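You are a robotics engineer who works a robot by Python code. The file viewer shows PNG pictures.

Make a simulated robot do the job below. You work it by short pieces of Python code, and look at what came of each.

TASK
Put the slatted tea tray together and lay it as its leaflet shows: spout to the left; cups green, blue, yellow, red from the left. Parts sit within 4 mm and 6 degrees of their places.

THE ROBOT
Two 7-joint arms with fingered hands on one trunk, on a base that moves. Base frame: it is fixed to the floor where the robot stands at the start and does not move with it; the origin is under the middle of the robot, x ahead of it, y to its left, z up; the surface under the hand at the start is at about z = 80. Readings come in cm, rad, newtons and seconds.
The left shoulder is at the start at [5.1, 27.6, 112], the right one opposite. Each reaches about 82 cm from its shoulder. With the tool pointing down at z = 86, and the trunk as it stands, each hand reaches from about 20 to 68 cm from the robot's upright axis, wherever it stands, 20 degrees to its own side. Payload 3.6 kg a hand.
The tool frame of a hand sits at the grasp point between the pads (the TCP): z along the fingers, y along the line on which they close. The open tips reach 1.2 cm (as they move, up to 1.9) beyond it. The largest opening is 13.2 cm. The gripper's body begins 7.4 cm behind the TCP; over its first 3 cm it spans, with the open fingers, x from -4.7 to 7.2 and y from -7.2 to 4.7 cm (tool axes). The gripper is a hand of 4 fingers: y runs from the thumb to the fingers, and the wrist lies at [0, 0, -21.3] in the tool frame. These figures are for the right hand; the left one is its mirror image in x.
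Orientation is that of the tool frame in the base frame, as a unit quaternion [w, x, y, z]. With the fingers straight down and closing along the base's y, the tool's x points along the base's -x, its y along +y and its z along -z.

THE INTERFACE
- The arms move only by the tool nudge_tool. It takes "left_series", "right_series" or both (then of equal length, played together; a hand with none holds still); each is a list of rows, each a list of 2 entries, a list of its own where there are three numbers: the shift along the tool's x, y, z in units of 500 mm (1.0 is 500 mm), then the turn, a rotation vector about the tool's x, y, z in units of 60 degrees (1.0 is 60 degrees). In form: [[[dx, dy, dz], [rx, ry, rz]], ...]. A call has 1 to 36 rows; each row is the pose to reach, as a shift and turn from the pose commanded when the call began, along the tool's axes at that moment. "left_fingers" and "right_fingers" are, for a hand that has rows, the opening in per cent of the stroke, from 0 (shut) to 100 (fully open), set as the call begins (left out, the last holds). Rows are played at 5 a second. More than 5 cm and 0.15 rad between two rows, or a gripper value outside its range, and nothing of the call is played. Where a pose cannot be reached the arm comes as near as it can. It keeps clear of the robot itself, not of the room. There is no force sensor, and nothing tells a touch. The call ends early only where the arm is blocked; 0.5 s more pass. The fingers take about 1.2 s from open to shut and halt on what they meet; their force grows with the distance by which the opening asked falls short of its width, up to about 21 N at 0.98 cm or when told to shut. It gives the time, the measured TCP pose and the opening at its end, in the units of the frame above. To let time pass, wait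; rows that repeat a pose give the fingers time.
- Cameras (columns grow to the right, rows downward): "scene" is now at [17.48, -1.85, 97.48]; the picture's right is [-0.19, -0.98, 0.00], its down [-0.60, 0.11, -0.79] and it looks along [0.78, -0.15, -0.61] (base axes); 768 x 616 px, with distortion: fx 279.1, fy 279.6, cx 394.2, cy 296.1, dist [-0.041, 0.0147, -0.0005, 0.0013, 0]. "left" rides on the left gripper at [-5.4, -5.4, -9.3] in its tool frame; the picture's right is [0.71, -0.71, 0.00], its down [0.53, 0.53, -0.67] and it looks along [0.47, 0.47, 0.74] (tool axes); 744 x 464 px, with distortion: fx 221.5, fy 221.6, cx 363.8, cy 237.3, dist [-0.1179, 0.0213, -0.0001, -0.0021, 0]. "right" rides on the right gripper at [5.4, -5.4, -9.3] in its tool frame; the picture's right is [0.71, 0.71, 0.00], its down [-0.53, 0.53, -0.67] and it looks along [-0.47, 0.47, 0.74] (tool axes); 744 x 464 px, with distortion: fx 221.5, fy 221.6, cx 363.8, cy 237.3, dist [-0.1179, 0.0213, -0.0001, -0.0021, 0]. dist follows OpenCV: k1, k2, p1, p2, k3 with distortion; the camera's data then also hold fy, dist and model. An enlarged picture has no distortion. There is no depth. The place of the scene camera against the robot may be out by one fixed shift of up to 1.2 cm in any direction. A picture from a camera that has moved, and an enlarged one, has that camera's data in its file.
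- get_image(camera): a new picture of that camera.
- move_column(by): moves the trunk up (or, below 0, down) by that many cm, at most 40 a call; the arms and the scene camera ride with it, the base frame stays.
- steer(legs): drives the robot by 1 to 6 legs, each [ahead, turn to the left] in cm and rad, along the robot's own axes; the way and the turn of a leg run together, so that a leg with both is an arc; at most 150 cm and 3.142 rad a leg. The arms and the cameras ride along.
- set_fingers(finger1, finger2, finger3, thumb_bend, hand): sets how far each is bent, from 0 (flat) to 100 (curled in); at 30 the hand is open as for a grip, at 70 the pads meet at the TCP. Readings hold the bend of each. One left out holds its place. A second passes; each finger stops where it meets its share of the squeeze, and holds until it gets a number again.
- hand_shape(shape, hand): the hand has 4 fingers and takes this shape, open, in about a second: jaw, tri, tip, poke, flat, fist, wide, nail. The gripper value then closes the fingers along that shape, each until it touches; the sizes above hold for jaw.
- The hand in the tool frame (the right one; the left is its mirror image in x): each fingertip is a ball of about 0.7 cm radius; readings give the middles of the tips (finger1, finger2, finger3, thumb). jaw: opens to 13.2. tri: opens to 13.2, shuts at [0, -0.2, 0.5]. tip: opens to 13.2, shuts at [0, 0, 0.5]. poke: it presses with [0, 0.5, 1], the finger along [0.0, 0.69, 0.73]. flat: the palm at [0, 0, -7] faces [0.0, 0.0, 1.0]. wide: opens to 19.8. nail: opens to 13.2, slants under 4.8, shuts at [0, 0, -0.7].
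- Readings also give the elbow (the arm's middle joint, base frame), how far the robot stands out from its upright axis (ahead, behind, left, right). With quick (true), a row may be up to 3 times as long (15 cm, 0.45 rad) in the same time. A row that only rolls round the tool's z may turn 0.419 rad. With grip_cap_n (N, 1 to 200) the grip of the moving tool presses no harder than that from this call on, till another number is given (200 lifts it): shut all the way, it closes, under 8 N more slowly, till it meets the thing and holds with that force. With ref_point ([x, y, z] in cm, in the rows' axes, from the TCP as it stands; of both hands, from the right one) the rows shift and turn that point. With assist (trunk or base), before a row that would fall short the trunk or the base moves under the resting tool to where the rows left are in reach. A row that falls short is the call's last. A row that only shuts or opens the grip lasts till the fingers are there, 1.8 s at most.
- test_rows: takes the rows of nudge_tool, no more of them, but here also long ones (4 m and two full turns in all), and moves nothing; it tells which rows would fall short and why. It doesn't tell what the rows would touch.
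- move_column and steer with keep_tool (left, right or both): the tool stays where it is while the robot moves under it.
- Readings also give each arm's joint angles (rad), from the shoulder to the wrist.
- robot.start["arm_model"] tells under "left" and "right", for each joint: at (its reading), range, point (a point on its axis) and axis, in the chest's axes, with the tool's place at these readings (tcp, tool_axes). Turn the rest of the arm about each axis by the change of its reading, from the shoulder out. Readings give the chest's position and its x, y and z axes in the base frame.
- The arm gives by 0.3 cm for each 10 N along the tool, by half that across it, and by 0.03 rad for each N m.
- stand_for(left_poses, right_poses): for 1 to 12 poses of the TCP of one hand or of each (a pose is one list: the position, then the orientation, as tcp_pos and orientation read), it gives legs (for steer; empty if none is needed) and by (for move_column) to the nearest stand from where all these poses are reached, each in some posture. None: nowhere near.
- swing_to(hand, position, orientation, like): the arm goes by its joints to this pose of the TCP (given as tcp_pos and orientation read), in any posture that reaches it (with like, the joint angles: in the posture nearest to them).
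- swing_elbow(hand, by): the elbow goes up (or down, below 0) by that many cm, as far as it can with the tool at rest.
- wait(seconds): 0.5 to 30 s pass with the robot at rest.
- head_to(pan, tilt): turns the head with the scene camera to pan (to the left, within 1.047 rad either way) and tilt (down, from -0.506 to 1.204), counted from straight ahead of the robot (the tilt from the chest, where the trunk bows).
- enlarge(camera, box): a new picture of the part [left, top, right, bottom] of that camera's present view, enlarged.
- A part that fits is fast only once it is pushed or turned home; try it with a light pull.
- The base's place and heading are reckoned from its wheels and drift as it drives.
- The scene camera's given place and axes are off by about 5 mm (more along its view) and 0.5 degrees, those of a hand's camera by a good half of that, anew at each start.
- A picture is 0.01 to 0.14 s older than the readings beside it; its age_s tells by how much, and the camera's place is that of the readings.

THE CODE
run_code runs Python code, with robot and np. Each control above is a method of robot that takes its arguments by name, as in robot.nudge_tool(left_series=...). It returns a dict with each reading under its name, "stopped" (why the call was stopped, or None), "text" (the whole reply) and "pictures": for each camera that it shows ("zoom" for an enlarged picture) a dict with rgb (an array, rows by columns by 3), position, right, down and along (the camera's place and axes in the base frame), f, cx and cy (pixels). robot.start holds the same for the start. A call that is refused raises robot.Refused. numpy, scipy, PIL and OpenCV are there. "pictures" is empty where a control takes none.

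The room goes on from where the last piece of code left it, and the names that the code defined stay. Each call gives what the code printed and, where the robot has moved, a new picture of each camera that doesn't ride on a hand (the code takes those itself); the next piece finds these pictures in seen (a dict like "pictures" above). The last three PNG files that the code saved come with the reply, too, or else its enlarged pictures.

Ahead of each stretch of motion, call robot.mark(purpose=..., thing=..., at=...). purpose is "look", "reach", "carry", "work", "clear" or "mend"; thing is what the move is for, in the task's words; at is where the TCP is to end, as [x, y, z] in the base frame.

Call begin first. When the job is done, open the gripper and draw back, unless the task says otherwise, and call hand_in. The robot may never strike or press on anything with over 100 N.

Request:
begin()

```text
The code runs in /workdir/runs/start0.
t: 0.0
left_tcp_pos: [49.94, 32.91, 113.51]
left_orientation: [-0.001, 0.0, 1.0, -0.001]
left_grip_width: 13.21
left_shape: jaw
left_bend: [30.0, 30.0, 30.0, 30.0]
left_fingertips: [[-7.32, 0.0, 0.48], [0.01, 7.26, 0.57], [7.31, 0.01, 0.47], [0.11, -7.36, 0.45]]
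left_joint angles: [1.738, 1.14, -1.052, 1.346, -1.344, 2.011, -0.902]
left_elbow: [27.78, 46.48, 122.28]
right_tcp_pos: [41.22, -7.46, 108.13]
right_orientation: [-0.001, 0.001, 1.0, -0.001]
right_grip_width: 13.2
right_shape: jaw
right_bend: [30.0, 30.0, 30.0, 30.0]
right_fingertips: [[7.18, -0.03, 0.48], [0.06, 7.14, 0.49], [-7.26, 0.04, 0.46], [-0.01, -7.32, 0.43]]
right_joint angles: [1.662, 0.593, -0.836, 1.656, 1.745, -2.011, -0.103]
right_elbow: [35.73, -33.09, 116.89]
trunk travel left (down, up): [-37.5, 30.1]
robot x, y, heading: [0.01, -0.1, 0.003]
stands out: [58.0, 25.6, 53.4, 39.6]
chest position: [1.18, 0.08, 109.67]
chest axes: [[0.9987, 0.0, -0.0503], [0.0, 1.0, 0.0], [0.0503, 0.0, 0.9987]]
head pan, tilt: [-0.188, 0.654]
at 0 s; pictures: scene
```

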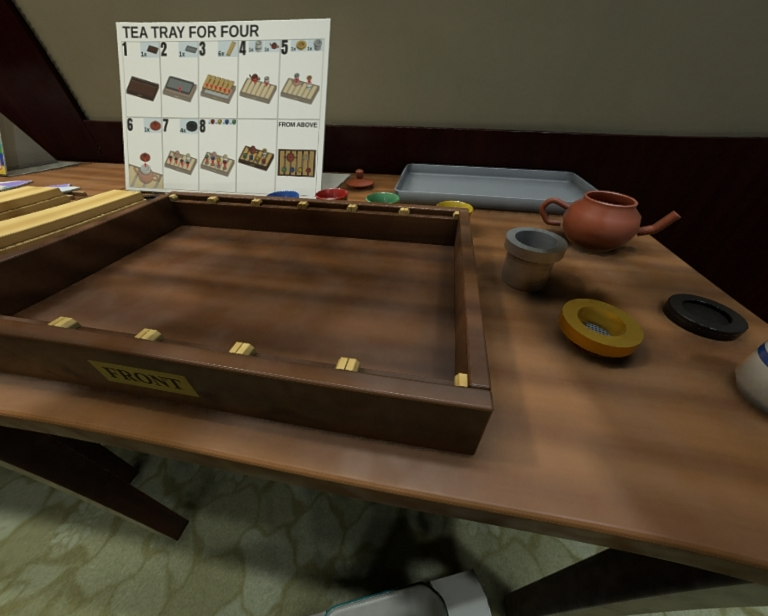

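```python
from PIL import Image
import json
print(robot.start.keys())
print(robot.start['arm_model'])
def save(p,name):
    Image.fromarray(p['rgb']).save(name)
r=robot.enlarge(camera='scene',box=[110,10,340,200]); print(r['text']); save(r['pictures']['zoom'],'leaf.png')
for c in ['left','right']:
    r=robot.get_image(camera=c); print(r['text']); save(r['pictures'][c],c+'.png'); print({k:v for k,v in r['pictures'][c].items() if k!='rgb'})
```

```text
dict_keys(['stopped', 'text', 't', 'left_tcp_pos', 'left_orientation', 'left_grip_width', 'left_shape', 'left_bend', 'left_fingertips', 'left_joint angles', 'left_elbow', 'right_tcp_pos', 'right_orientation', 'right_grip_width', 'right_shape', 'right_bend', 'right_fingertips', 'right_joint angles', 'right_elbow', 'trunk travel left (down, up)', 'robot x, y, heading', 'stands out', 'chest position', 'chest axes', 'head pan, tilt', 'pictures', 'arm_model'])
{'left': {'at': [1.73782, 1.13953, -1.05261, 1.34565, -1.34443, 2.01097, -0.90268], 'range': [[-1.15192, 2.96706], [-0.40143, 2.56563], [-2.56563, 2.56563], [0.03491, 2.51327], [-2.86234, 2.86234], [-2.00713, 2.00713], [-3.00197, 3.00197]], 'point': [[1.88, 21.45, 0.15], [3.86, 27.56, 2.39], [10.02, 33.91, 5.45], [26.01, 46.6, 13.75], [33.86, 43.83, 18.67], [47.33, 32.86, 27.7], [47.61, 32.86, 22.21]], 'axis': [[0.0003, -0.9553, -0.2956], [-0.1673, -0.2914, 0.9419], [-0.6582, -0.6783, -0.3268], [0.5089, -0.0809, -0.857], [-0.6878, 0.5605, -0.4613], [0.6187, 0.785, 0.0313], [-0.0504, 0.0, 0.9987]], 'slides': [False, False, False, False, False, False, False], 'tcp': [48.41, 32.86, 6.44], 'tool_axes': [[-0.9987, -0.0001, -0.0504], [-0.0001, 1.0, 0.0], [0.0504, 0.0, -0.9987]]}, 'right': {'at': [1.66068, 0.59324, -0.83636, 1.65597, 1.74533, -2.01062, -0.10315], 'range': [[-1.15192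, 2.96706], [-0.40143, 2.56563], [-2.56563, 2.56563], [0.03491, 2.51327], [-2.86234, 2.86234], [-2.00713, 2.00713], [-3.00197, 3.00197]], 'point': [[1.88, -21.46, 0.15], [3.88, -27.62, 2.24], [12.8, -29.96, 3.82], [34.07, -32.87, 8.8], [37.54, -25.09, 13.36], [38.93, -7.46, 21.79], [39.21, -7.46, 16.3]], 'axis': [[-0.0003, -0.9553, 0.2955], [0.0907, -0.2943, -0.9514], [0.9533, -0.2507, 0.1685], [-0.2605, -0.3996, 0.8789], [0.0715, 0.8998, 0.4303], [0.9934, -0.1029, 0.0501], [0.0504, 0.0004, -0.9987]], 'slides': [False, False, False, False, False, False, False], 'tcp': [40.01, -7.46, 0.53], 'tool_axes': [[-0.9987, 0.0, -0.0504], [-0.0001, 1.0, 0.0004], [0.0504, 0.0004, -0.9987]]}}
3.11 times; it has an f, cx and cy of its own
taken
{'position': array([ 55.33,  27.45, 122.87]), 'right': array([-7.072e-01, -7.070e-01, -5.000e-04]), 'down': array([-0.5258,  0.5256,  0.6688]), 'along': array([-0.4727,  0.4732, -0.7434]), 'f': 221.5, 'cx': 363.8, 'cy': 237.3, 'fy': 221.6, 'dist': array([-1.179e-01,  2.130e-02, -1.000e-04, -2.100e-03,  0.000e+00]), 'model': 'radial', 'age_s': 0.096}
taken
{'position': array([ 35.7 , -12.82, 117.37]), 'right': array([-0.7071,  0.7071,  0.0013]), 'down': array([0.5272, 0.5259, 0.6676]), 'along': array([ 0.4714,  0.4726, -0.7446]), 'f': 221.5, 'cx': 363.8, 'cy': 237.3, 'fy': 221.6, 'dist': array([-1.179e-01,  2.130e-02, -1.000e-04, -2.100e-03,  0.000e+00]), 'model': 'radial', 'age_s': 0.08}
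at 0 s; pictures: leaf.png, left.png, right.png
```

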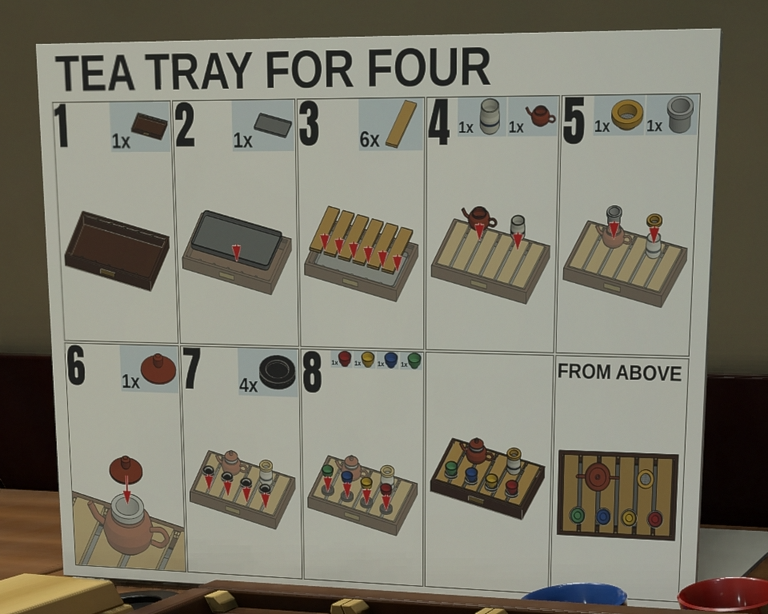

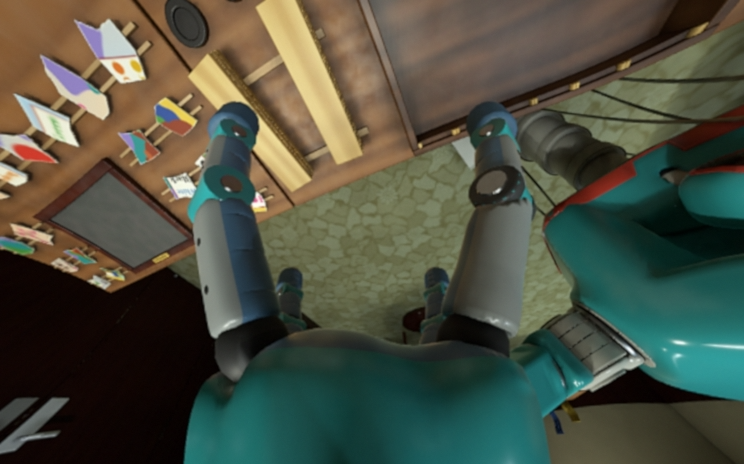

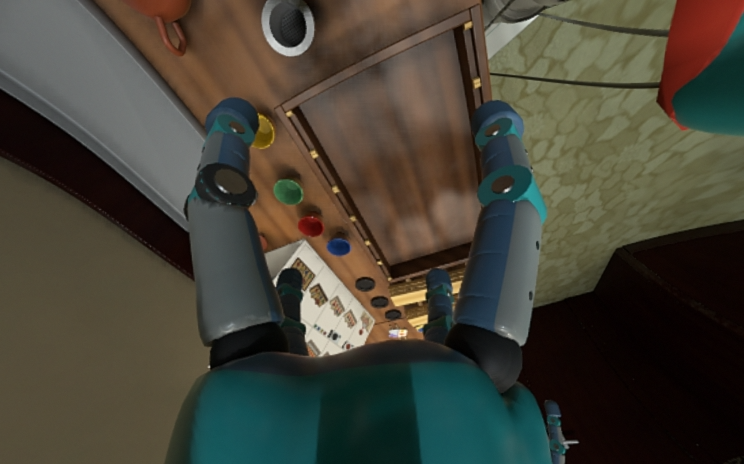

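```python
boxes={'a':[120,38,205,120],'b':[235,38,325,120],'c':[120,115,205,195],'d':[195,115,280,195],'e':[272,135,325,190]}
for k in ['a','b','e']:
    r=robot.enlarge(camera='scene',box=boxes[k]); print(r['text']); save(r['pictures']['zoom'],'leaf_'+k+'.png')
```

```text
7.24 times; it has an f, cx and cy of its own
7.10 times; it has an f, cx and cy of its own
10.78 times; it has an f, cx and cy of its own
at 0 s; pictures: leaf_a.png, leaf_b.png, leaf_e.png
```

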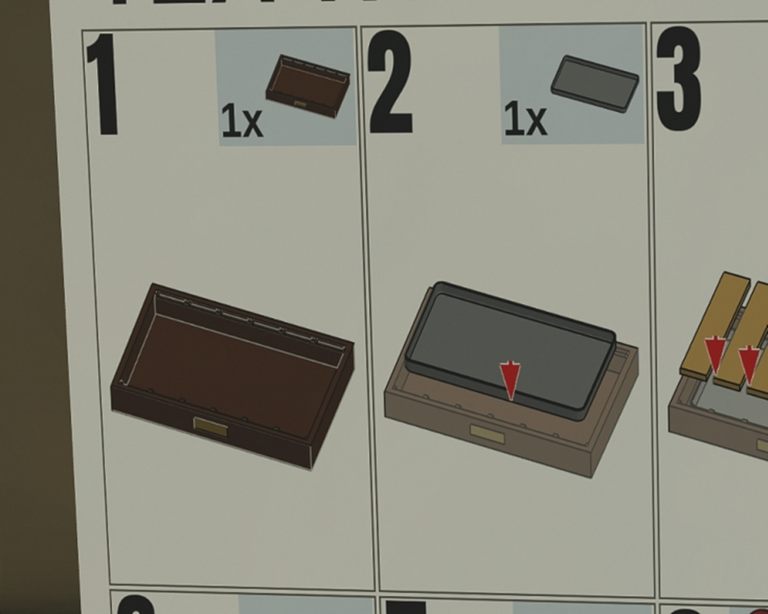

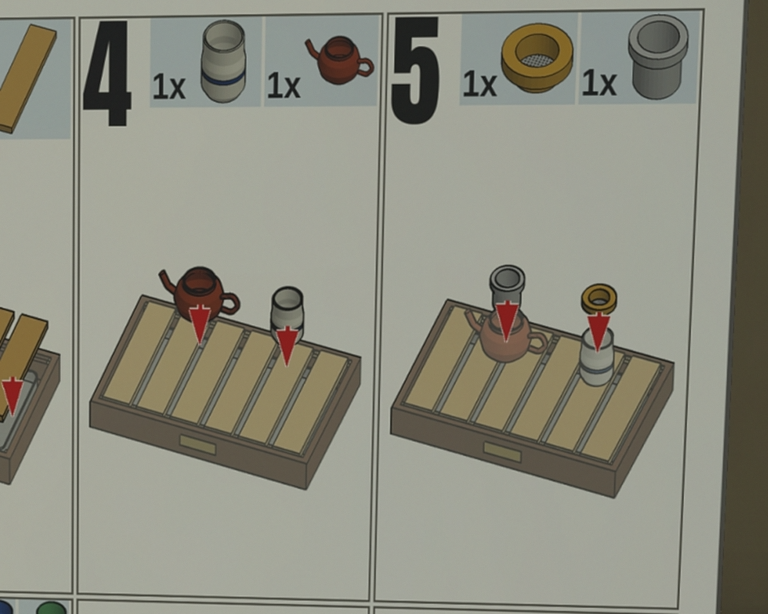

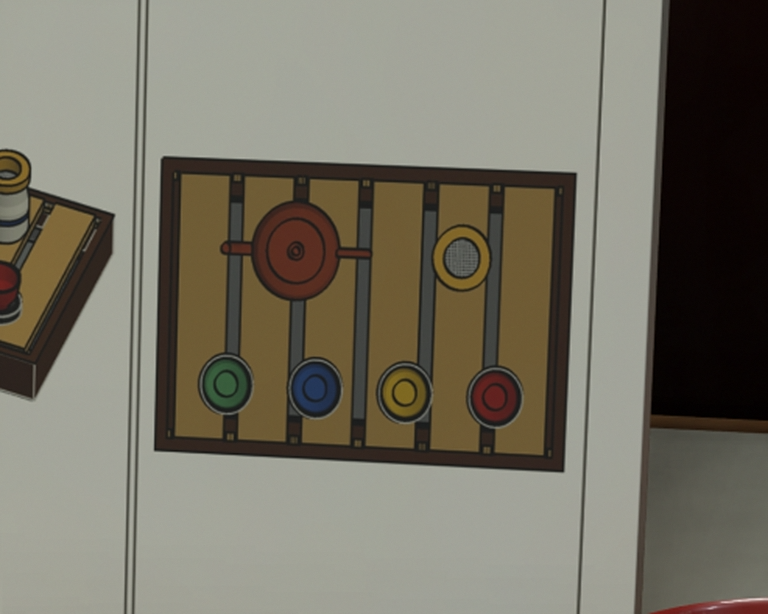

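```python
for k in ['c','d']:
    r=robot.enlarge(camera='scene',box=boxes[k]); print(r['text']); save(r['pictures']['zoom'],'leaf_'+k+'.png')
r=robot.enlarge(camera='scene',box=[190,38,280,120]); save(r['pictures']['zoom'],'leaf_f.png')
```

```text
7.38 times; it has an f, cx and cy of its own
7.35 times; it has an f, cx and cy of its own
at 0 s; pictures: leaf_c.png, leaf_d.png, leaf_f.png
```

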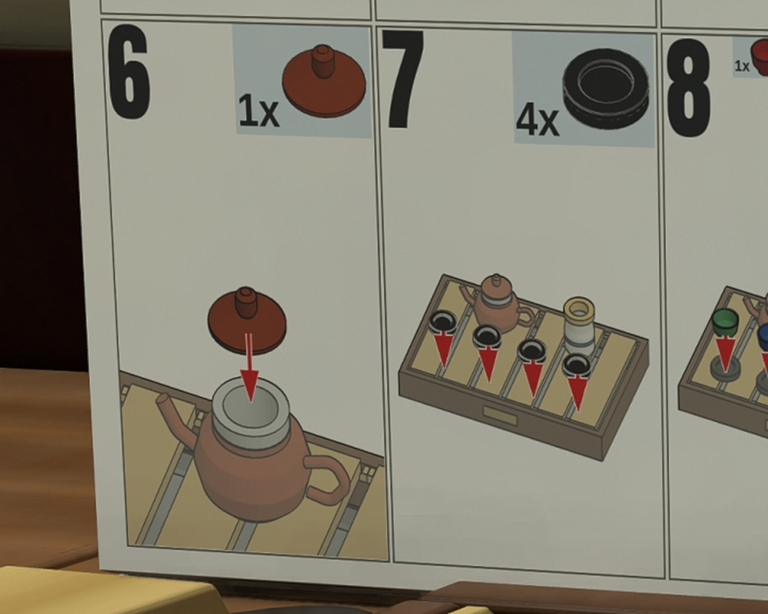

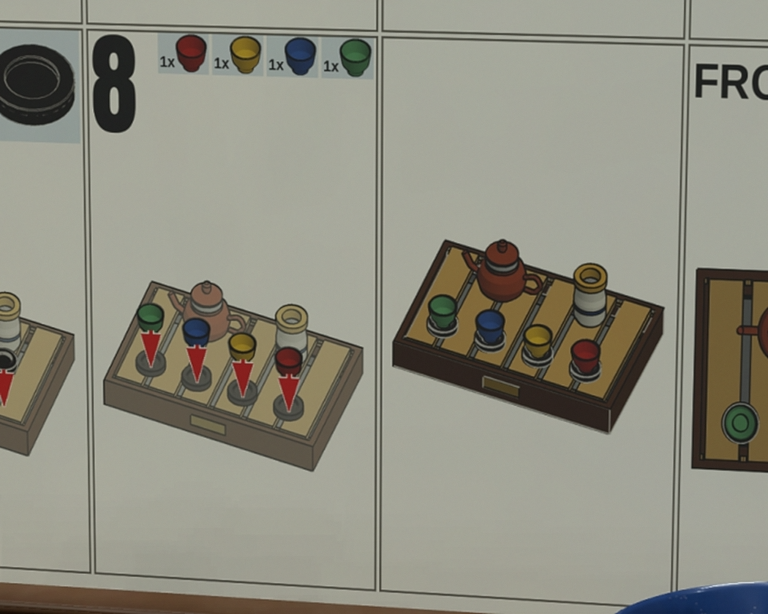

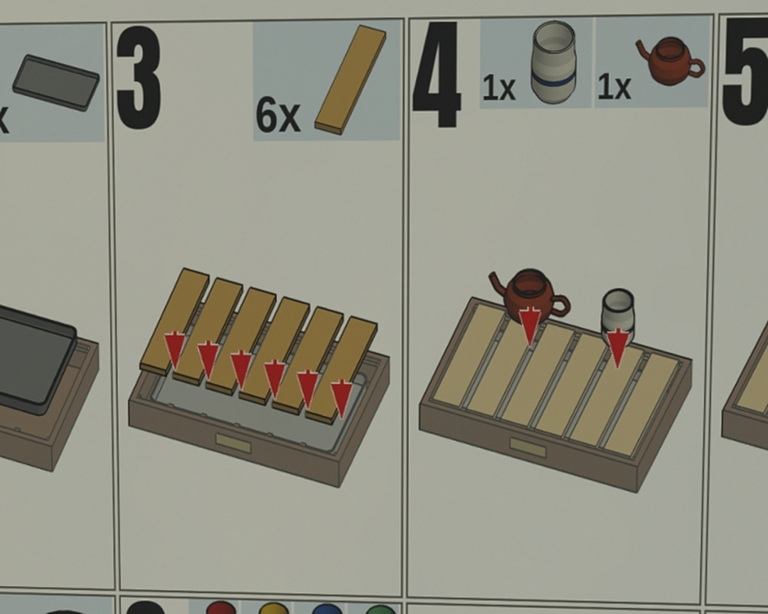

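```python
import cv2, pickle, os
from scipy.spatial.transform import Rotation as Rot
from scipy.optimize import least_squares
np.set_printoptions(precision=3,suppress=True,linewidth=150)
PICS={}
def keep(name,p):
    PICS[name]=p; return p
def KD(p):
    K=np.array([[p['f'],0,p['cx']],[0,p.get('fy',p['f']),p['cy']],[0,0,1.]])
    D=np.array(p.get('dist',np.zeros(5)),float)
    return K,D
def Rc(p): return np.array([p['right'],p['down'],p['along']],float)
def ray(p,uv):
    K,D=KD(p); uv=np.array(uv,float).reshape(-1,1,2)
    n=cv2.undistortPointsIter(uv,K,D,None,None,(cv2.TERM_CRITERIA_COUNT|cv2.TERM_CRITERIA_EPS,100,1e-10)).reshape(-1,2)
    d=np.c_[n,np.ones(len(n))]@Rc(p)
    return d/np.linalg.norm(d,axis=1,keepdims=True)
def onz(p,uv,z):
    d=ray(p,uv); o=np.array(p['position'],float)
    t=(z-o[2])/d[:,2]
    out=o+d*t[:,None]
    return out[0] if np.ndim(uv)==1 else out
def proj(p,X):
    K,D=KD(p); X=np.array(X,float); one=X.ndim==1
    Xc=(X.reshape(-1,3)-np.array(p['position']))@Rc(p).T
    uv,_=cv2.projectPoints(Xc,np.zeros(3),np.zeros(3),K,D)
    uv=uv.reshape(-1,2)
    return uv[0] if one else uv
def tri(obs):
    A=np.zeros((3,3));b=np.zeros(3)
    for p,uv in obs:
        d=ray(p,uv)[0]; M=np.eye(3)-np.outer(d,d); A+=M; b+=M@np.array(p['position'])
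    X=np.linalg.solve(A,b)
    return X,[np.round(proj(p,X)-np.array(uv),1) for p,uv in obs]
def ortho(p,z,xr,yr,s=10):
    # top view: image up=+x, image left=+y ; s px per cm
    xs=np.arange(xr[1],xr[0],-1/s); ys=np.arange(yr[1],yr[0],-1/s)
    Y,X=np.meshgrid(ys,xs); P=np.c_[X.ravel(),Y.ravel(),np.full(X.size,z)]
    Xc=(P-np.array(p['position']))@Rc(p).T
    K,D=KD(p); zz=np.maximum(Xc[:,2],1e-3); x=Xc[:,0]/zz; y=Xc[:,1]/zz; r2=x*x+y*y
    k=1+D[0]*r2+D[1]*r2**2+D[4]*r2**3
    u=K[0,0]*(x*k+2*D[2]*x*y+D[3]*(r2+2*x*x))+K[0,2]; v=K[1,1]*(y*k+D[2]*(r2+2*y*y)+2*D[3]*x*y)+K[1,2]
    bad=(Xc[:,2]<0.1)|(r2>8); u[bad]=-10; v[bad]=-10
    return cv2.remap(p['rgb'],u.reshape(X.shape).astype('f4'),v.reshape(X.shape).astype('f4'),cv2.INTER_CUBIC)
def grid(im,xr,yr,s,step=5):
    im=im.copy()
    for x in np.arange(np.ceil(xr[0]/step)*step,xr[1],step):
        v=int(round((xr[1]-x)*s)); cv2.line(im,(0,v),(8,v),(0,255,255),1); cv2.putText(im,'%g'%x,(10,v+4),0,0.35,(0,255,255),1)
        for y in np.arange(np.ceil(yr[0]/step)*step,yr[1],step):
            u=int(round((yr[1]-y)*s)); cv2.circle(im,(u,v),1,(0,255,255),-1)
    for y in np.arange(np.ceil(yr[0]/step)*step,yr[1],step):
        u=int(round((yr[1]-y)*s)); cv2.putText(im,'%g'%y,(u-8,12),0,0.35,(0,255,255),1)
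    return im
def sv(im,name): Image.fromarray(im).save(name)
def zoom(cam,box,name=None,show=True):
    r=robot.enlarge(camera=cam,box=[float(b) for b in box]); p=r['pictures']['zoom']
    if name:
        keep(name,p)
        if show: save(p,name+'.png')
    return p
def shot(cam,name,show=True):
    p=robot.get_image(camera=cam)['pictures'][cam]; keep(name,p)
    if show: save(p,name+'.png')
    return p
p=shot('scene','s0',False); print({k:v for k,v in p.items() if k!='rgb'})
shot('left','l0',False); shot('right','r0',False)
z=zoom('scene',[480,160,768,400],'s0_right'); print({k:v for k,v in z.items() if k!='rgb'})
z=zoom('scene',[250,140,500,260],'s0_mid')
z=zoom('scene',[0,140,250,300],'s0_left')
zoom('scene',[272,135,325,190],'s0_top',False)
```

```text
{'position': array([17.48, -1.85, 97.48]), 'right': array([-0.188, -0.982,  0.   ]), 'down': array([-0.598,  0.114, -0.793]), 'along': array([ 0.779, -0.149, -0.609]), 'f': 279.1, 'cx': 394.2, 'cy': 296.1, 'fy': 279.6, 'dist': array([-0.041,  0.015, -0.001,  0.001,  0.   ]), 'model': 'radial', 'age_s': 0.073}
{'position': array([17.48, -1.85, 97.48]), 'right': array([-0.188, -0.982,  0.   ]), 'down': array([-0.598,  0.114, -0.793]), 'along': array([ 0.779, -0.149, -0.609]), 'f': 699.7, 'cx': -202.0, 'cy': 348.1, 'age_s': 0.073}
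at 0 s; pictures: s0_right.png, s0_mid.png, s0_left.png
```

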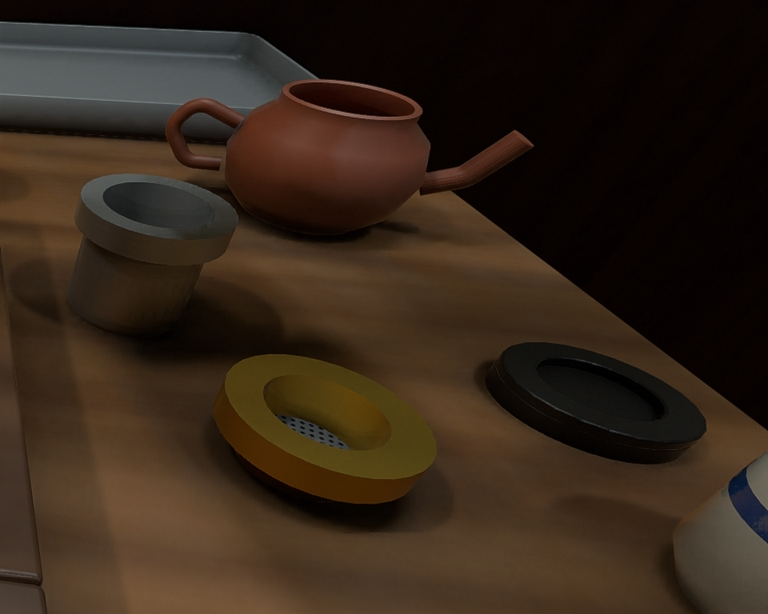

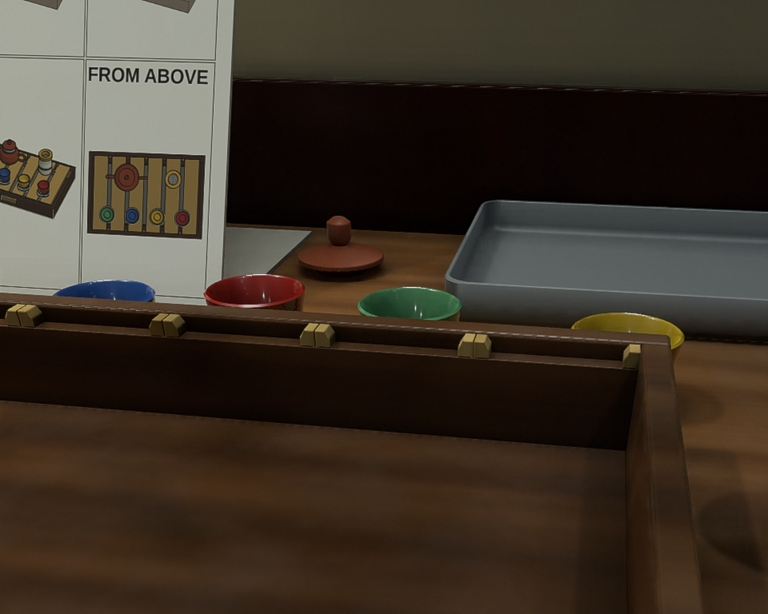

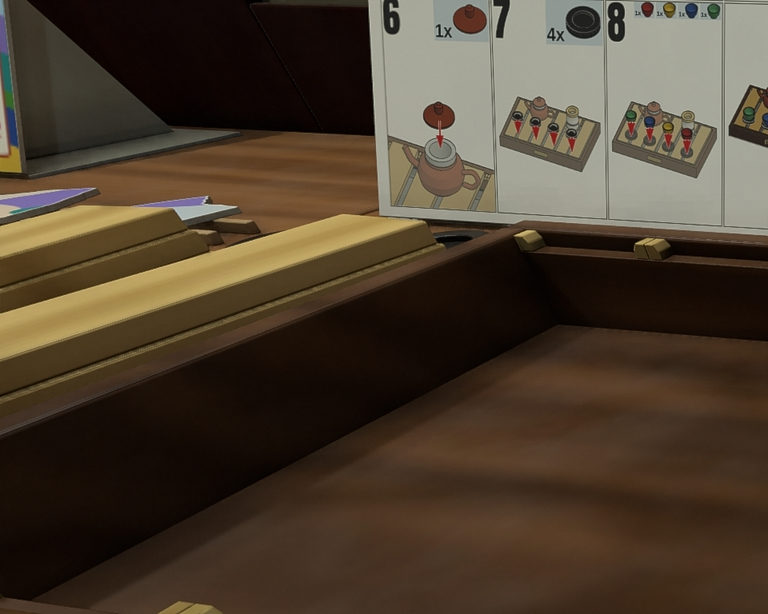

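```python
robot.mark(purpose='look',thing='parts of the tea tray',at=[41.2,-7.5,108.1])
r=robot.head_to(pan=-0.75,tilt=0.6); print(r['text'])
shot('scene','s1')
for i,b in enumerate([[250,150,510,358],[330,250,590,458]]):
    zoom('scene',b,'s1_z%d'%i)
```

```text
t: 1.4
left_tcp_pos: [49.94, 32.88, 113.5]
left_orientation: [-0.001, 0.0, 1.0, -0.001]
left_grip_width: 13.21
left_shape: jaw
left_bend: [30.0, 30.0, 30.0, 30.0]
left_fingertips: [[-7.32, 0.0, 0.48], [0.01, 7.26, 0.57], [7.31, 0.01, 0.47], [0.11, -7.36, 0.45]]
left_joint angles: [1.738, 1.138, -1.052, 1.344, -1.344, 2.012, -0.902]
left_elbow: [27.78, 46.48, 122.28]
right_tcp_pos: [41.2, -7.48, 108.15]
right_orientation: [-0.001, 0.001, 1.0, -0.001]
right_grip_width: 13.2
right_shape: jaw
right_bend: [30.0, 30.0, 30.0, 30.0]
right_fingertips: [[7.18, -0.03, 0.48], [0.06, 7.14, 0.49], [-7.26, 0.04, 0.46], [-0.01, -7.32, 0.43]]
right_joint angles: [1.66, 0.593, -0.836, 1.656, 1.747, -2.011, -0.103]
right_elbow: [35.73, -33.09, 116.89]
trunk travel left (down, up): [-37.5, 30.1]
robot x, y, heading: [0.01, -0.1, 0.003]
stands out: [58.0, 25.6, 53.4, 39.6]
chest position: [1.18, 0.08, 109.67]
chest axes: [[0.9987, 0.0, -0.0503], [0.0, 1.0, 0.0], [0.0503, 0.0, 0.9987]]
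head pan, tilt: [-0.75, 0.6]
at 1 s; pictures: scene, s1.png, s1_z0.png, s1_z1.png
```

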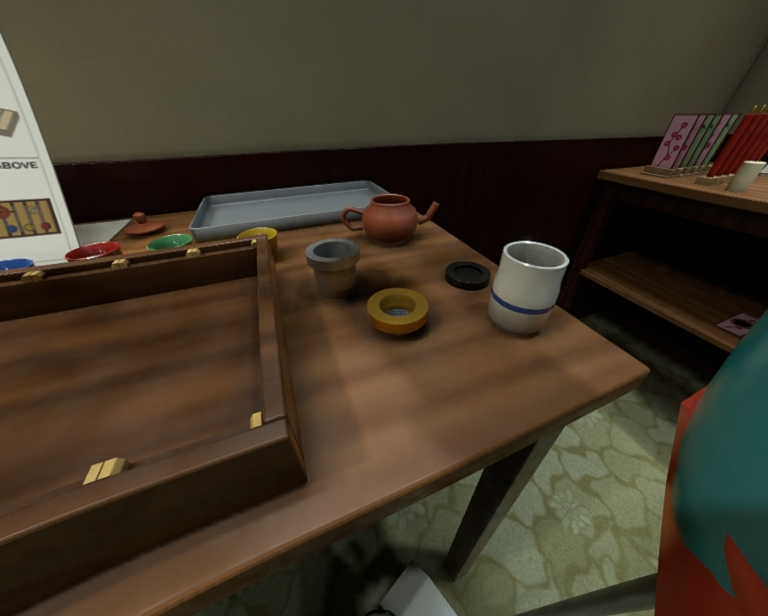

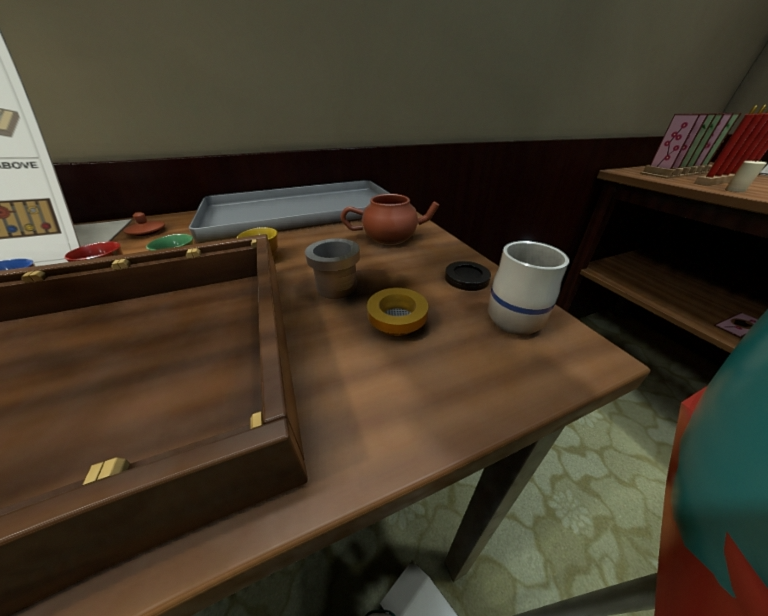

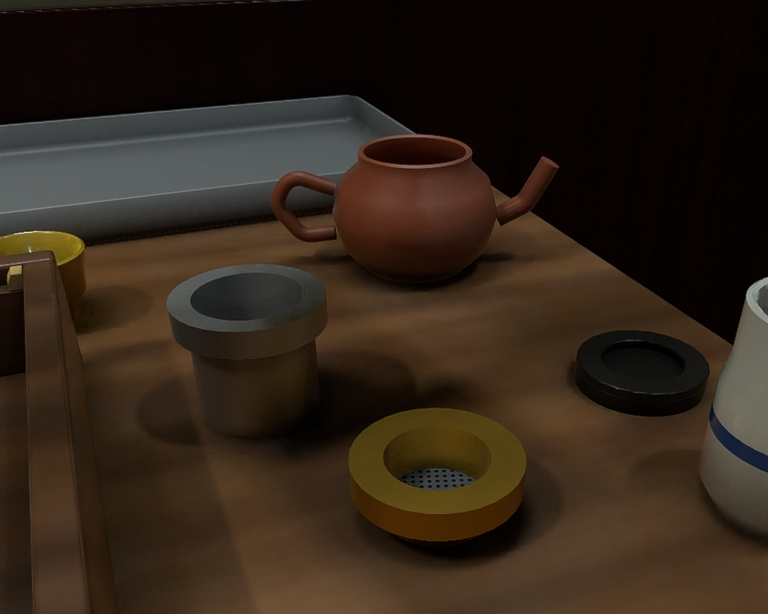

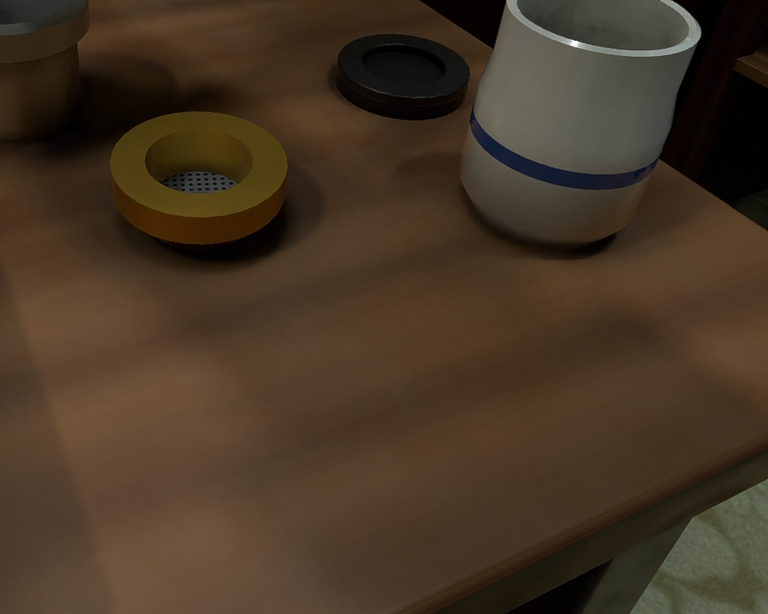

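```python
import time
def mosaic(cam,name,box=None,fac=4):
    base=robot.get_image(camera=cam)['pictures'][cam]
    H,W=base['rgb'].shape[:2]
    if box is None: box=[0,0,W,H]
    tw,th=W/fac,H/fac
    nx=int(np.ceil((box[2]-box[0])/(tw*0.85))); ny=int(np.ceil((box[3]-box[1])/(th*0.85)))
    tiles=[]
    for x0 in (np.linspace(box[0],box[2]-tw,nx) if nx>1 else [min(max((box[0]+box[2]-tw)/2,0),W-tw)]):
        for y0 in (np.linspace(box[1],box[3]-th,ny) if ny>1 else [min(max((box[1]+box[3]-th)/2,0),H-th)]):
            tiles.append(zoom(cam,[x0,y0,x0+tw,y0+th]))
    f=base['f']*fac
    ext=np.array([[-t['cx']/t['f'],-t['cy']/t['f'],(t['rgb'].shape[1]-1-t['cx'])/t['f'],(t['rgb'].shape[0]-1-t['cy'])/t['f']] for t in tiles])
    lo=ext[:,:2].min(0); hi=ext[:,2:].max(0)
    cx,cy=-lo*f; w,h=np.ceil((hi-lo)*f).astype(int)+1
    acc=np.zeros((h,w,3),'f4'); wt=np.zeros((h,w),'f4')
    for t,e in zip(tiles,ext):
        s=f/t['f']; u0,v0=np.maximum(np.floor(e[:2]*f+[cx,cy]).astype(int),0); u1,v1=np.minimum(np.ceil(e[2:]*f+[cx,cy]).astype(int)+1,[w,h])
        M=np.array([[s,0,cx-s*t['cx']-u0],[0,s,cy-s*t['cy']-v0]])
        hh,ww=t['rgb'].shape[:2]
        m=np.minimum.outer(np.minimum(np.arange(hh),np.arange(hh)[::-1]),np.minimum(np.arange(ww),np.arange(ww)[::-1])).astype('f4').clip(0,40)
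        a=cv2.warpAffine(t['rgb'].astype('f4'),M,(u1-u0,v1-v0),flags=cv2.INTER_CUBIC,borderMode=cv2.BORDER_REPLICATE); m=cv2.warpAffine(m,M,(u1-u0,v1-v0))
        acc[v0:v1,u0:u1]+=a*m[...,None]; wt[v0:v1,u0:u1]+=m
    im=(acc/np.maximum(wt,1e-6)[...,None]).clip(0,255).astype('u1')
    p=dict(rgb=im,position=base['position'],right=base['right'],down=base['down'],along=base['along'],f=f,cx=cx,cy=cy)
    keep(name,p); keep(name+'_raw',base); return p
t0=time.time()
m=mosaic('scene','m1',[0,150,680,520],4); print(time.time()-t0,m['rgb'].shape)
r=robot.head_to(pan=0.6,tilt=0.6)
t0=time.time()
m=mosaic('scene','m2',[0,100,768,520],4); print(time.time()-t0,m['rgb'].shape,m['position'])
sv(cv2.resize(m['rgb'],None,fx=0.45,fy=0.45,interpolation=cv2.INTER_AREA),'m2.png')
```

```text
24.553244829177856 (1529, 2796, 3)
32.36211633682251 (1732, 3150, 3) [16.12  5.73 98.02]
at 3 s; pictures: scene, m2.png
```

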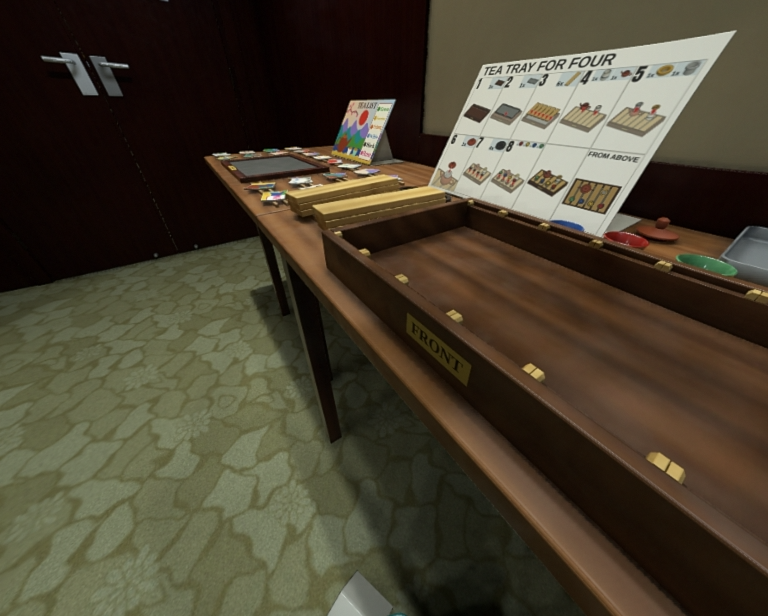

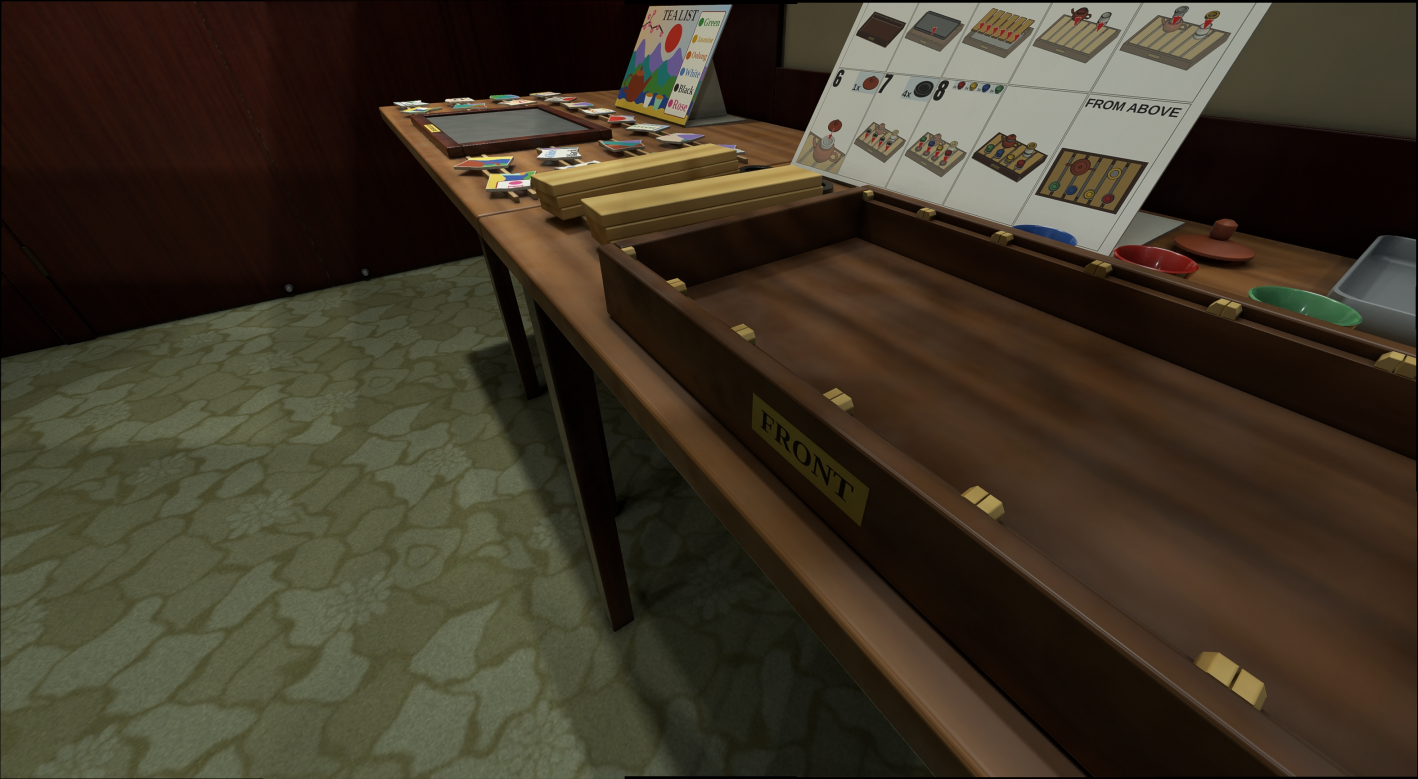

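```python
m=mosaic('left','ml0',[100,0,744,230],3); print(m['rgb'].shape)
m=mosaic('right','mr0',[0,0,560,350],3); print(m['rgb'].shape)
sv(grid(ortho(PICS['ml0'],80,(20,70),(-10,70),12),(20,70),(-10,70),12),'o1.png')
sv(grid(ortho(PICS['mr0'],80,(20,90),(-45,55),11),(20,90),(-45,55),11),'o2.png')
```

```text
(827, 2303, 3)
(1259, 2029, 3)
at 3 s; pictures: o1.png, o2.png
```

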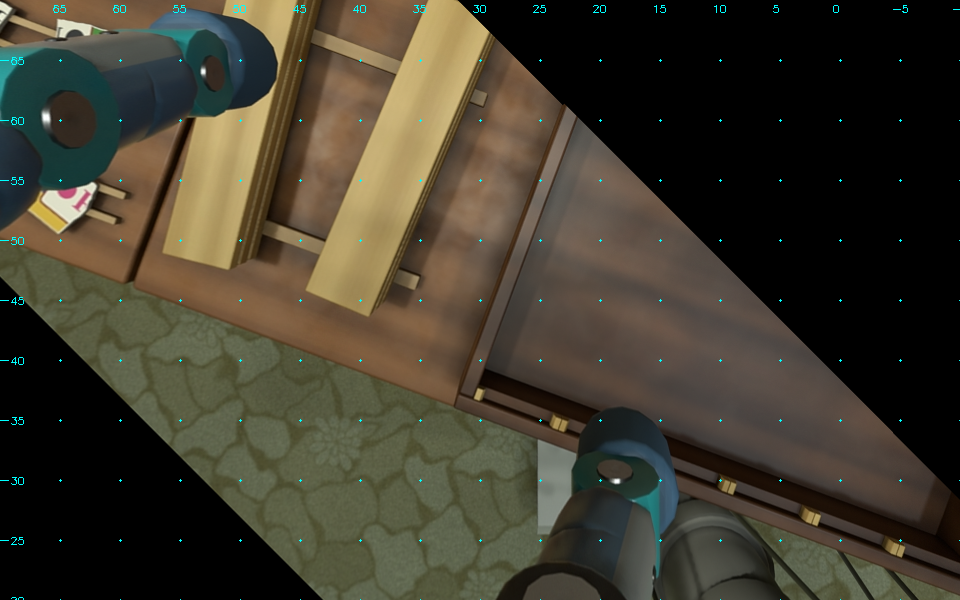

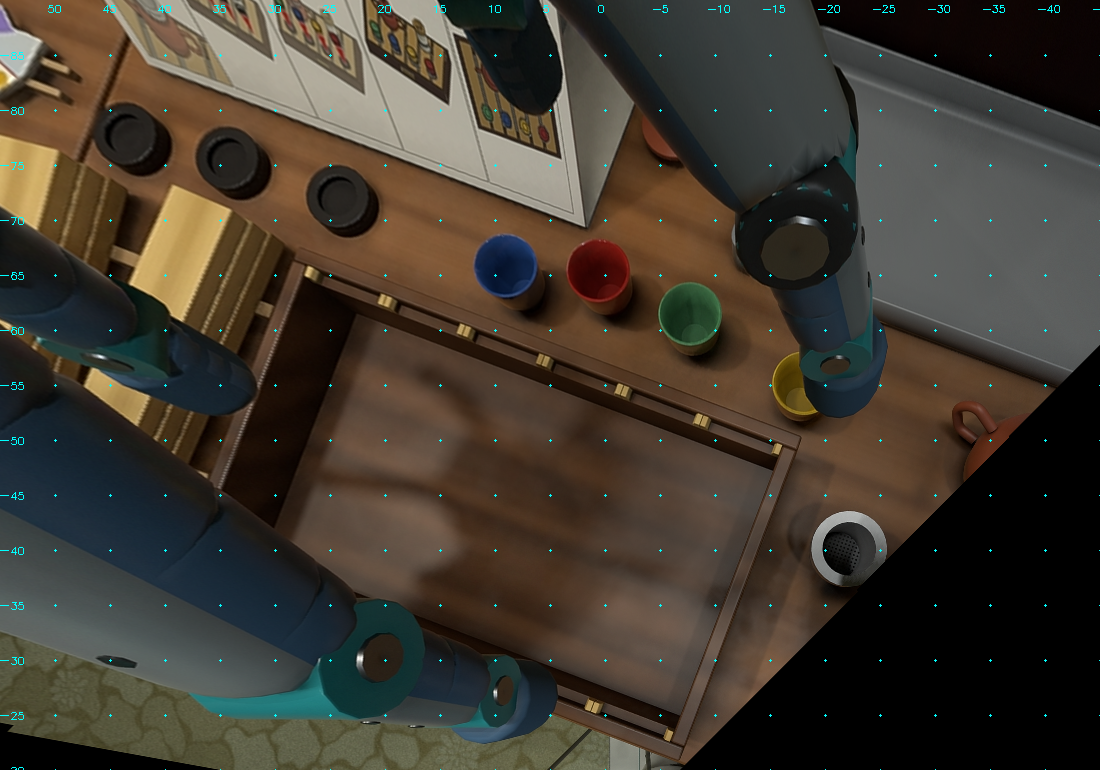

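```python
def cropim(p,box,s=1,pts=None,lines=None,gain=1.0,ticks=True):
    if isinstance(p,str): p=PICS[p]
    x0,y0,x1,y1=[int(round(b)) for b in box]
    M=np.array([[s,0,-x0*s],[0,s,-y0*s]],float)
    im=cv2.warpAffine(p['rgb'],M,(int((x1-x0)*s),int((y1-y0)*s)),flags=cv2.INTER_CUBIC if s>=1 else cv2.INTER_AREA)
    if gain!=1: im=(255*(im/255.)**(1/gain)).astype('u1')
    im=np.ascontiguousarray(im)
    if ticks:
        st=[t for t in [2,5,10,20,50,100,200,500] if t*s>=45][0]
        for u in range(int(np.ceil(x0/st)*st),x1,st):
            a=int(round((u-x0)*s)); cv2.line(im,(a,0),(a,6),(0,255,255),1); cv2.putText(im,str(u),(a-12,17),0,0.35,(0,255,255),1)
        for v in range(int(np.ceil(y0/st)*st),y1,st):
            a=int(round((v-y0)*s)); cv2.line(im,(0,a),(6,a),(0,255,255),1); cv2.putText(im,str(v),(8,a+4),0,0.35,(0,255,255),1)
            for u in range(int(np.ceil(x0/st)*st),x1,st):
                im[max(a,0):a+1,int(round((u-x0)*s)):int(round((u-x0)*s))+1]=(0,255,255)
    if lines is not None:
        for L in lines:
            uv=(proj(p,np.array(L))-[x0,y0])*s
            if np.abs(uv).max()<3e4:
                cv2.polylines(im,[np.round(uv*16).astype('i4').reshape(-1,1,2)],False,(0,255,0),1,cv2.LINE_AA,4)
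    if pts is not None:
        for X in pts:
            uv=(proj(p,np.array(X))-[x0,y0])*s
            if np.abs(uv).max()<3e4:
                cv2.drawMarker(im,tuple(int(round(a)) for a in uv),(255,0,255),cv2.MARKER_CROSS,9,1)
    return im
def around(p,X,rad=60,size=380,**k):
    q=PICS[p] if isinstance(p,str) else p
    u,v=proj(q,X); im=cropim(q,[round(u)-rad,round(v)-rad,round(u)+rad,round(v)+rad],size/(2*rad),**k)
    im=cv2.resize(im,(size,size)) if im.shape[:2]!=(size,size) else im
    if isinstance(p,str): cv2.putText(im,p,(size-70,size-6),0,0.5,(255,255,0),1)
    return im
def tile(ims,n=3):
    h=max(i.shape[0] for i in ims); w=max(i.shape[1] for i in ims)
    R=int(np.ceil(len(ims)/n)); out=np.zeros((R*h,n*w,3),'u1')
    for k,i in enumerate(ims): out[(k//n)*h:(k//n)*h+i.shape[0],(k%n)*w:(k%n)*w+i.shape[1]]=i
    return out
P=PICS
FR,e=tri([(P['s0'],(492,392)),(P['s1'],(285,418))]); print(FR,e)
X,e=tri([(P['s0'],(469,210)),(P['s1'],(267,236)),(P['r0'],(274,108))]); print(X,e)
X,e=tri([(P['s0'],(492,408)),(P['s1'],(290,434)),(P['r0'],(482,4))]); print(X,e)
X,e=tri([(P['m2_raw'],(322,232)),(P['l0'],(414,157))]); print(X,e)
for n in ['m1','m2','mr0','ml0']: print(n,P[n]['position'],P[n]['rgb'].shape)
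sv(cropim('mr0',[0,0,2029,1259],0.7,gain=1.2),'a.png')
sv(cropim('m1',[0,0,2796,1529],0.5,gain=1.2),'b.png')
sv(cropim('ml0',[0,0,2303,827],0.62,gain=1.2),'c.png')
```

```text
[24.638 -8.281 85.137] [array([ 0.2, -1.8]), array([0.3, 1.8])]
[ 48.16  -17.047  85.311] [array([ 1. , -0.4]), array([0.3, 0.4]), array([0.4, 0.9])]
[23.213 -7.642 86.04 ] [array([5.8, 0.1]), array([-8.5,  5.3]), array([-1.4, -1.1])]
[38.395 31.855 84.994] [array([0.5, 0.2]), array([-0. ,  0.4])]
m1 [15.17 -6.9  98.02] (1529, 2796, 3)
m2 [16.12  5.73 98.02] (1732, 3150, 3)
mr0 [ 35.69 -12.83 117.38] (1259, 2029, 3)
ml0 [ 55.34  27.43 122.86] (827, 2303, 3)
at 3 s; pictures: a.png, b.png, c.png
```

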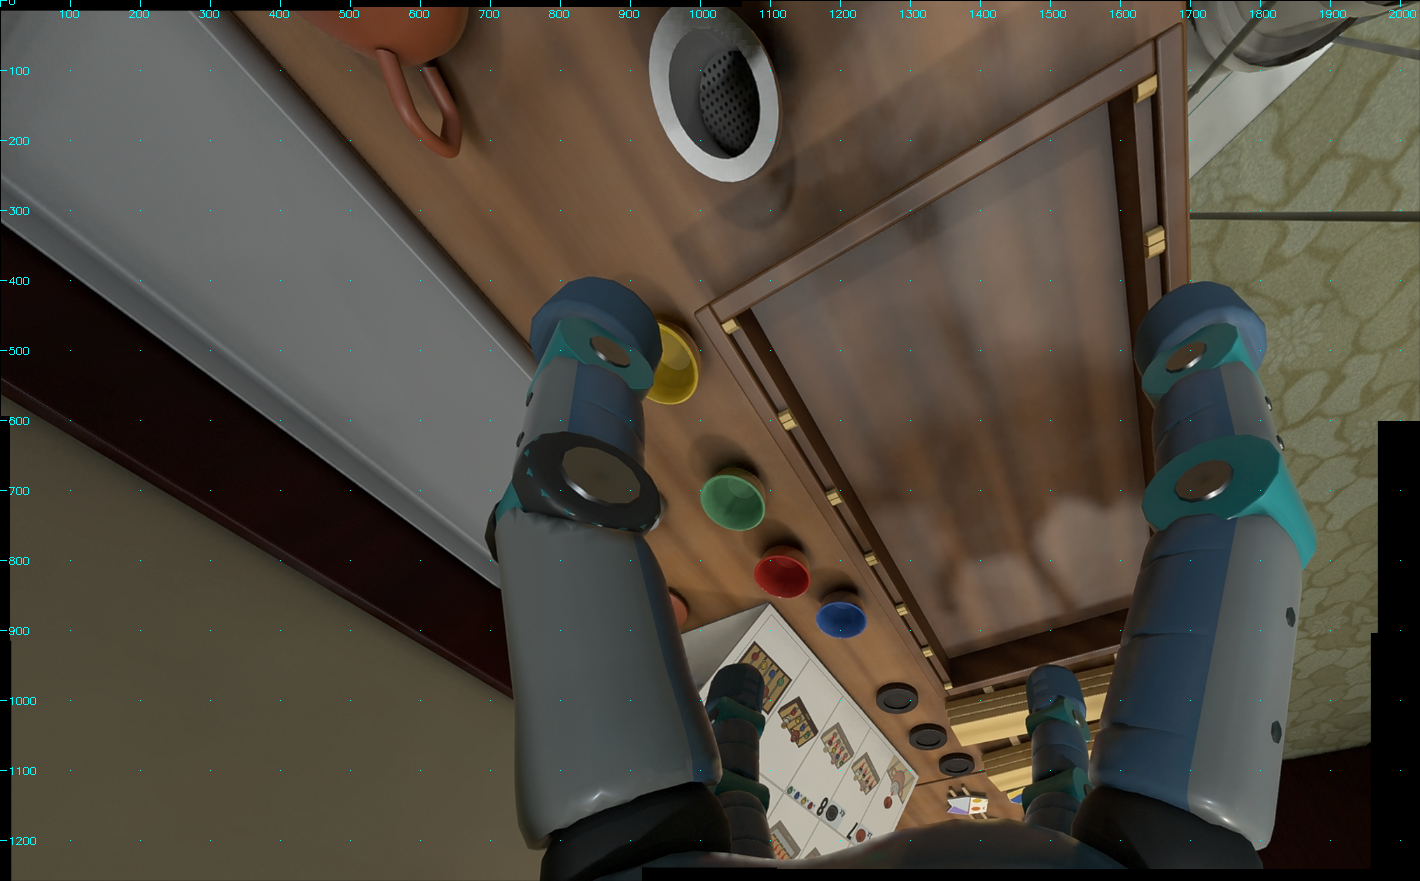

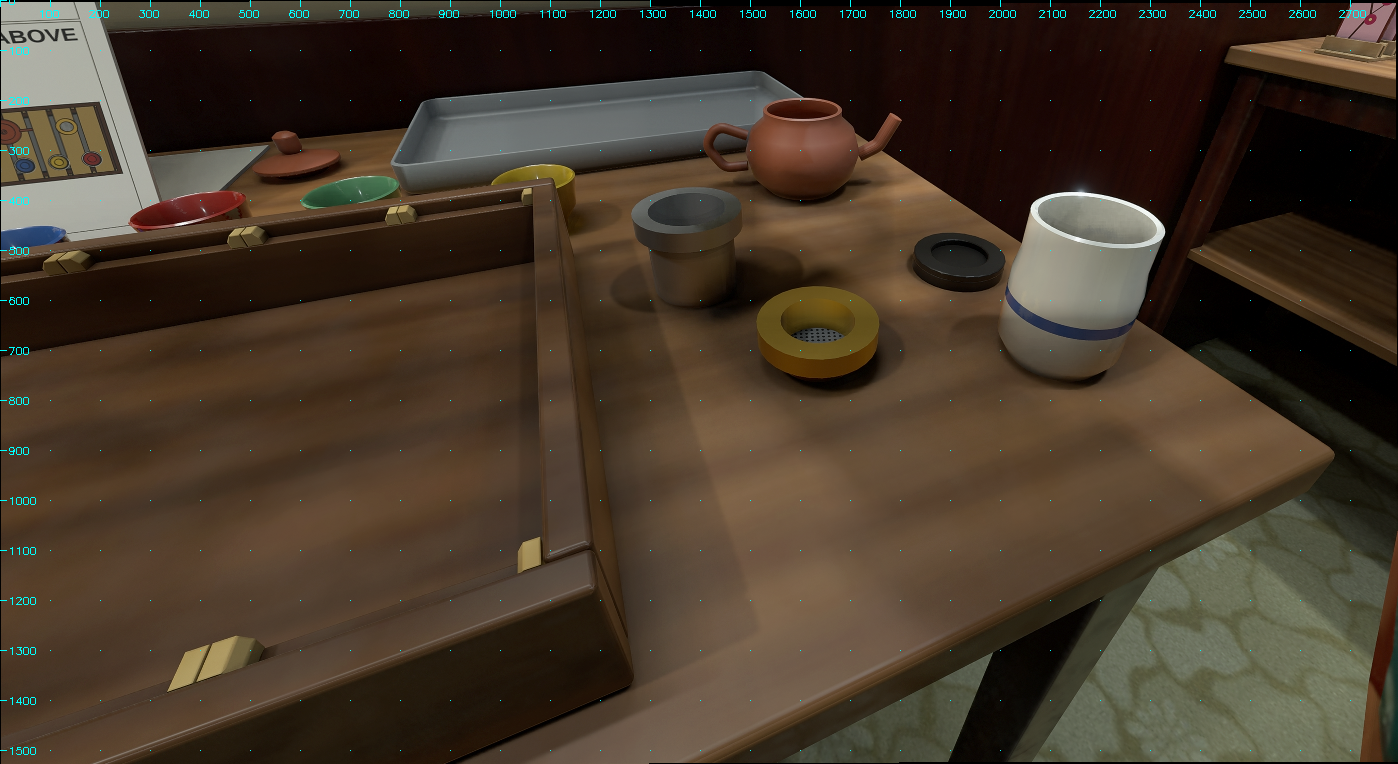

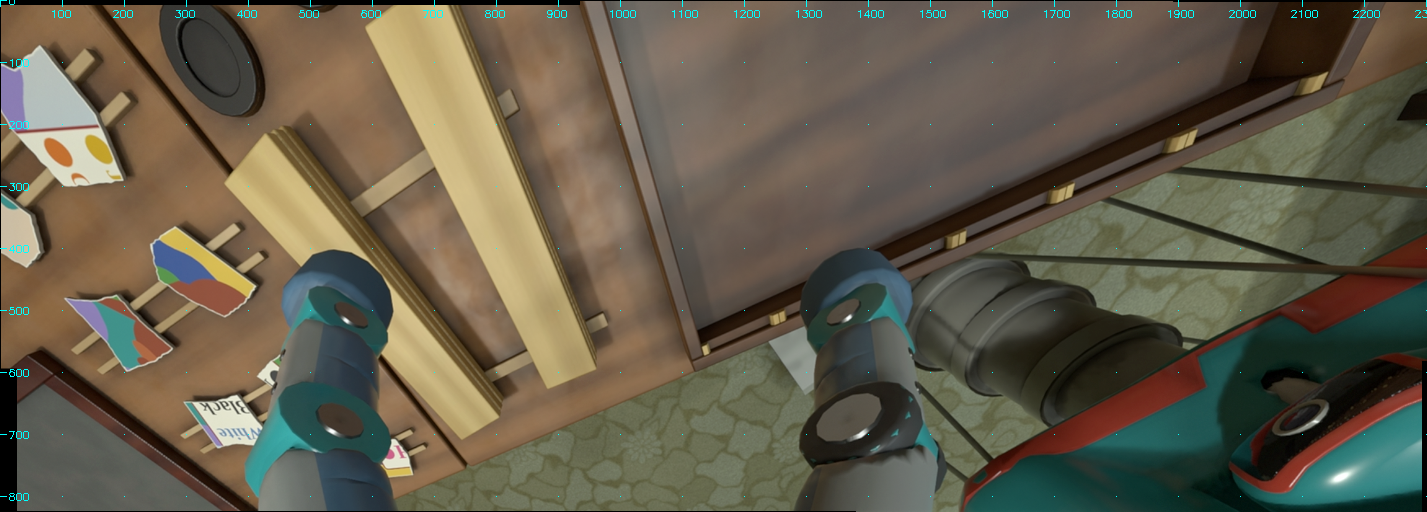

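```python
p=P['s0_top']
ims=[cropim(p,[u-20,v-20,u+20,v+20],9,gain=1.3) for u,v in [(162,157),(577,173),(564,471),(155,450)]]
sv(tile(ims,2),'a.png')
sv(cropim(p,[140,140,600,490],3,gain=1.4),'b.png')
```

```text
at 3 s; pictures: a.png, b.png
```

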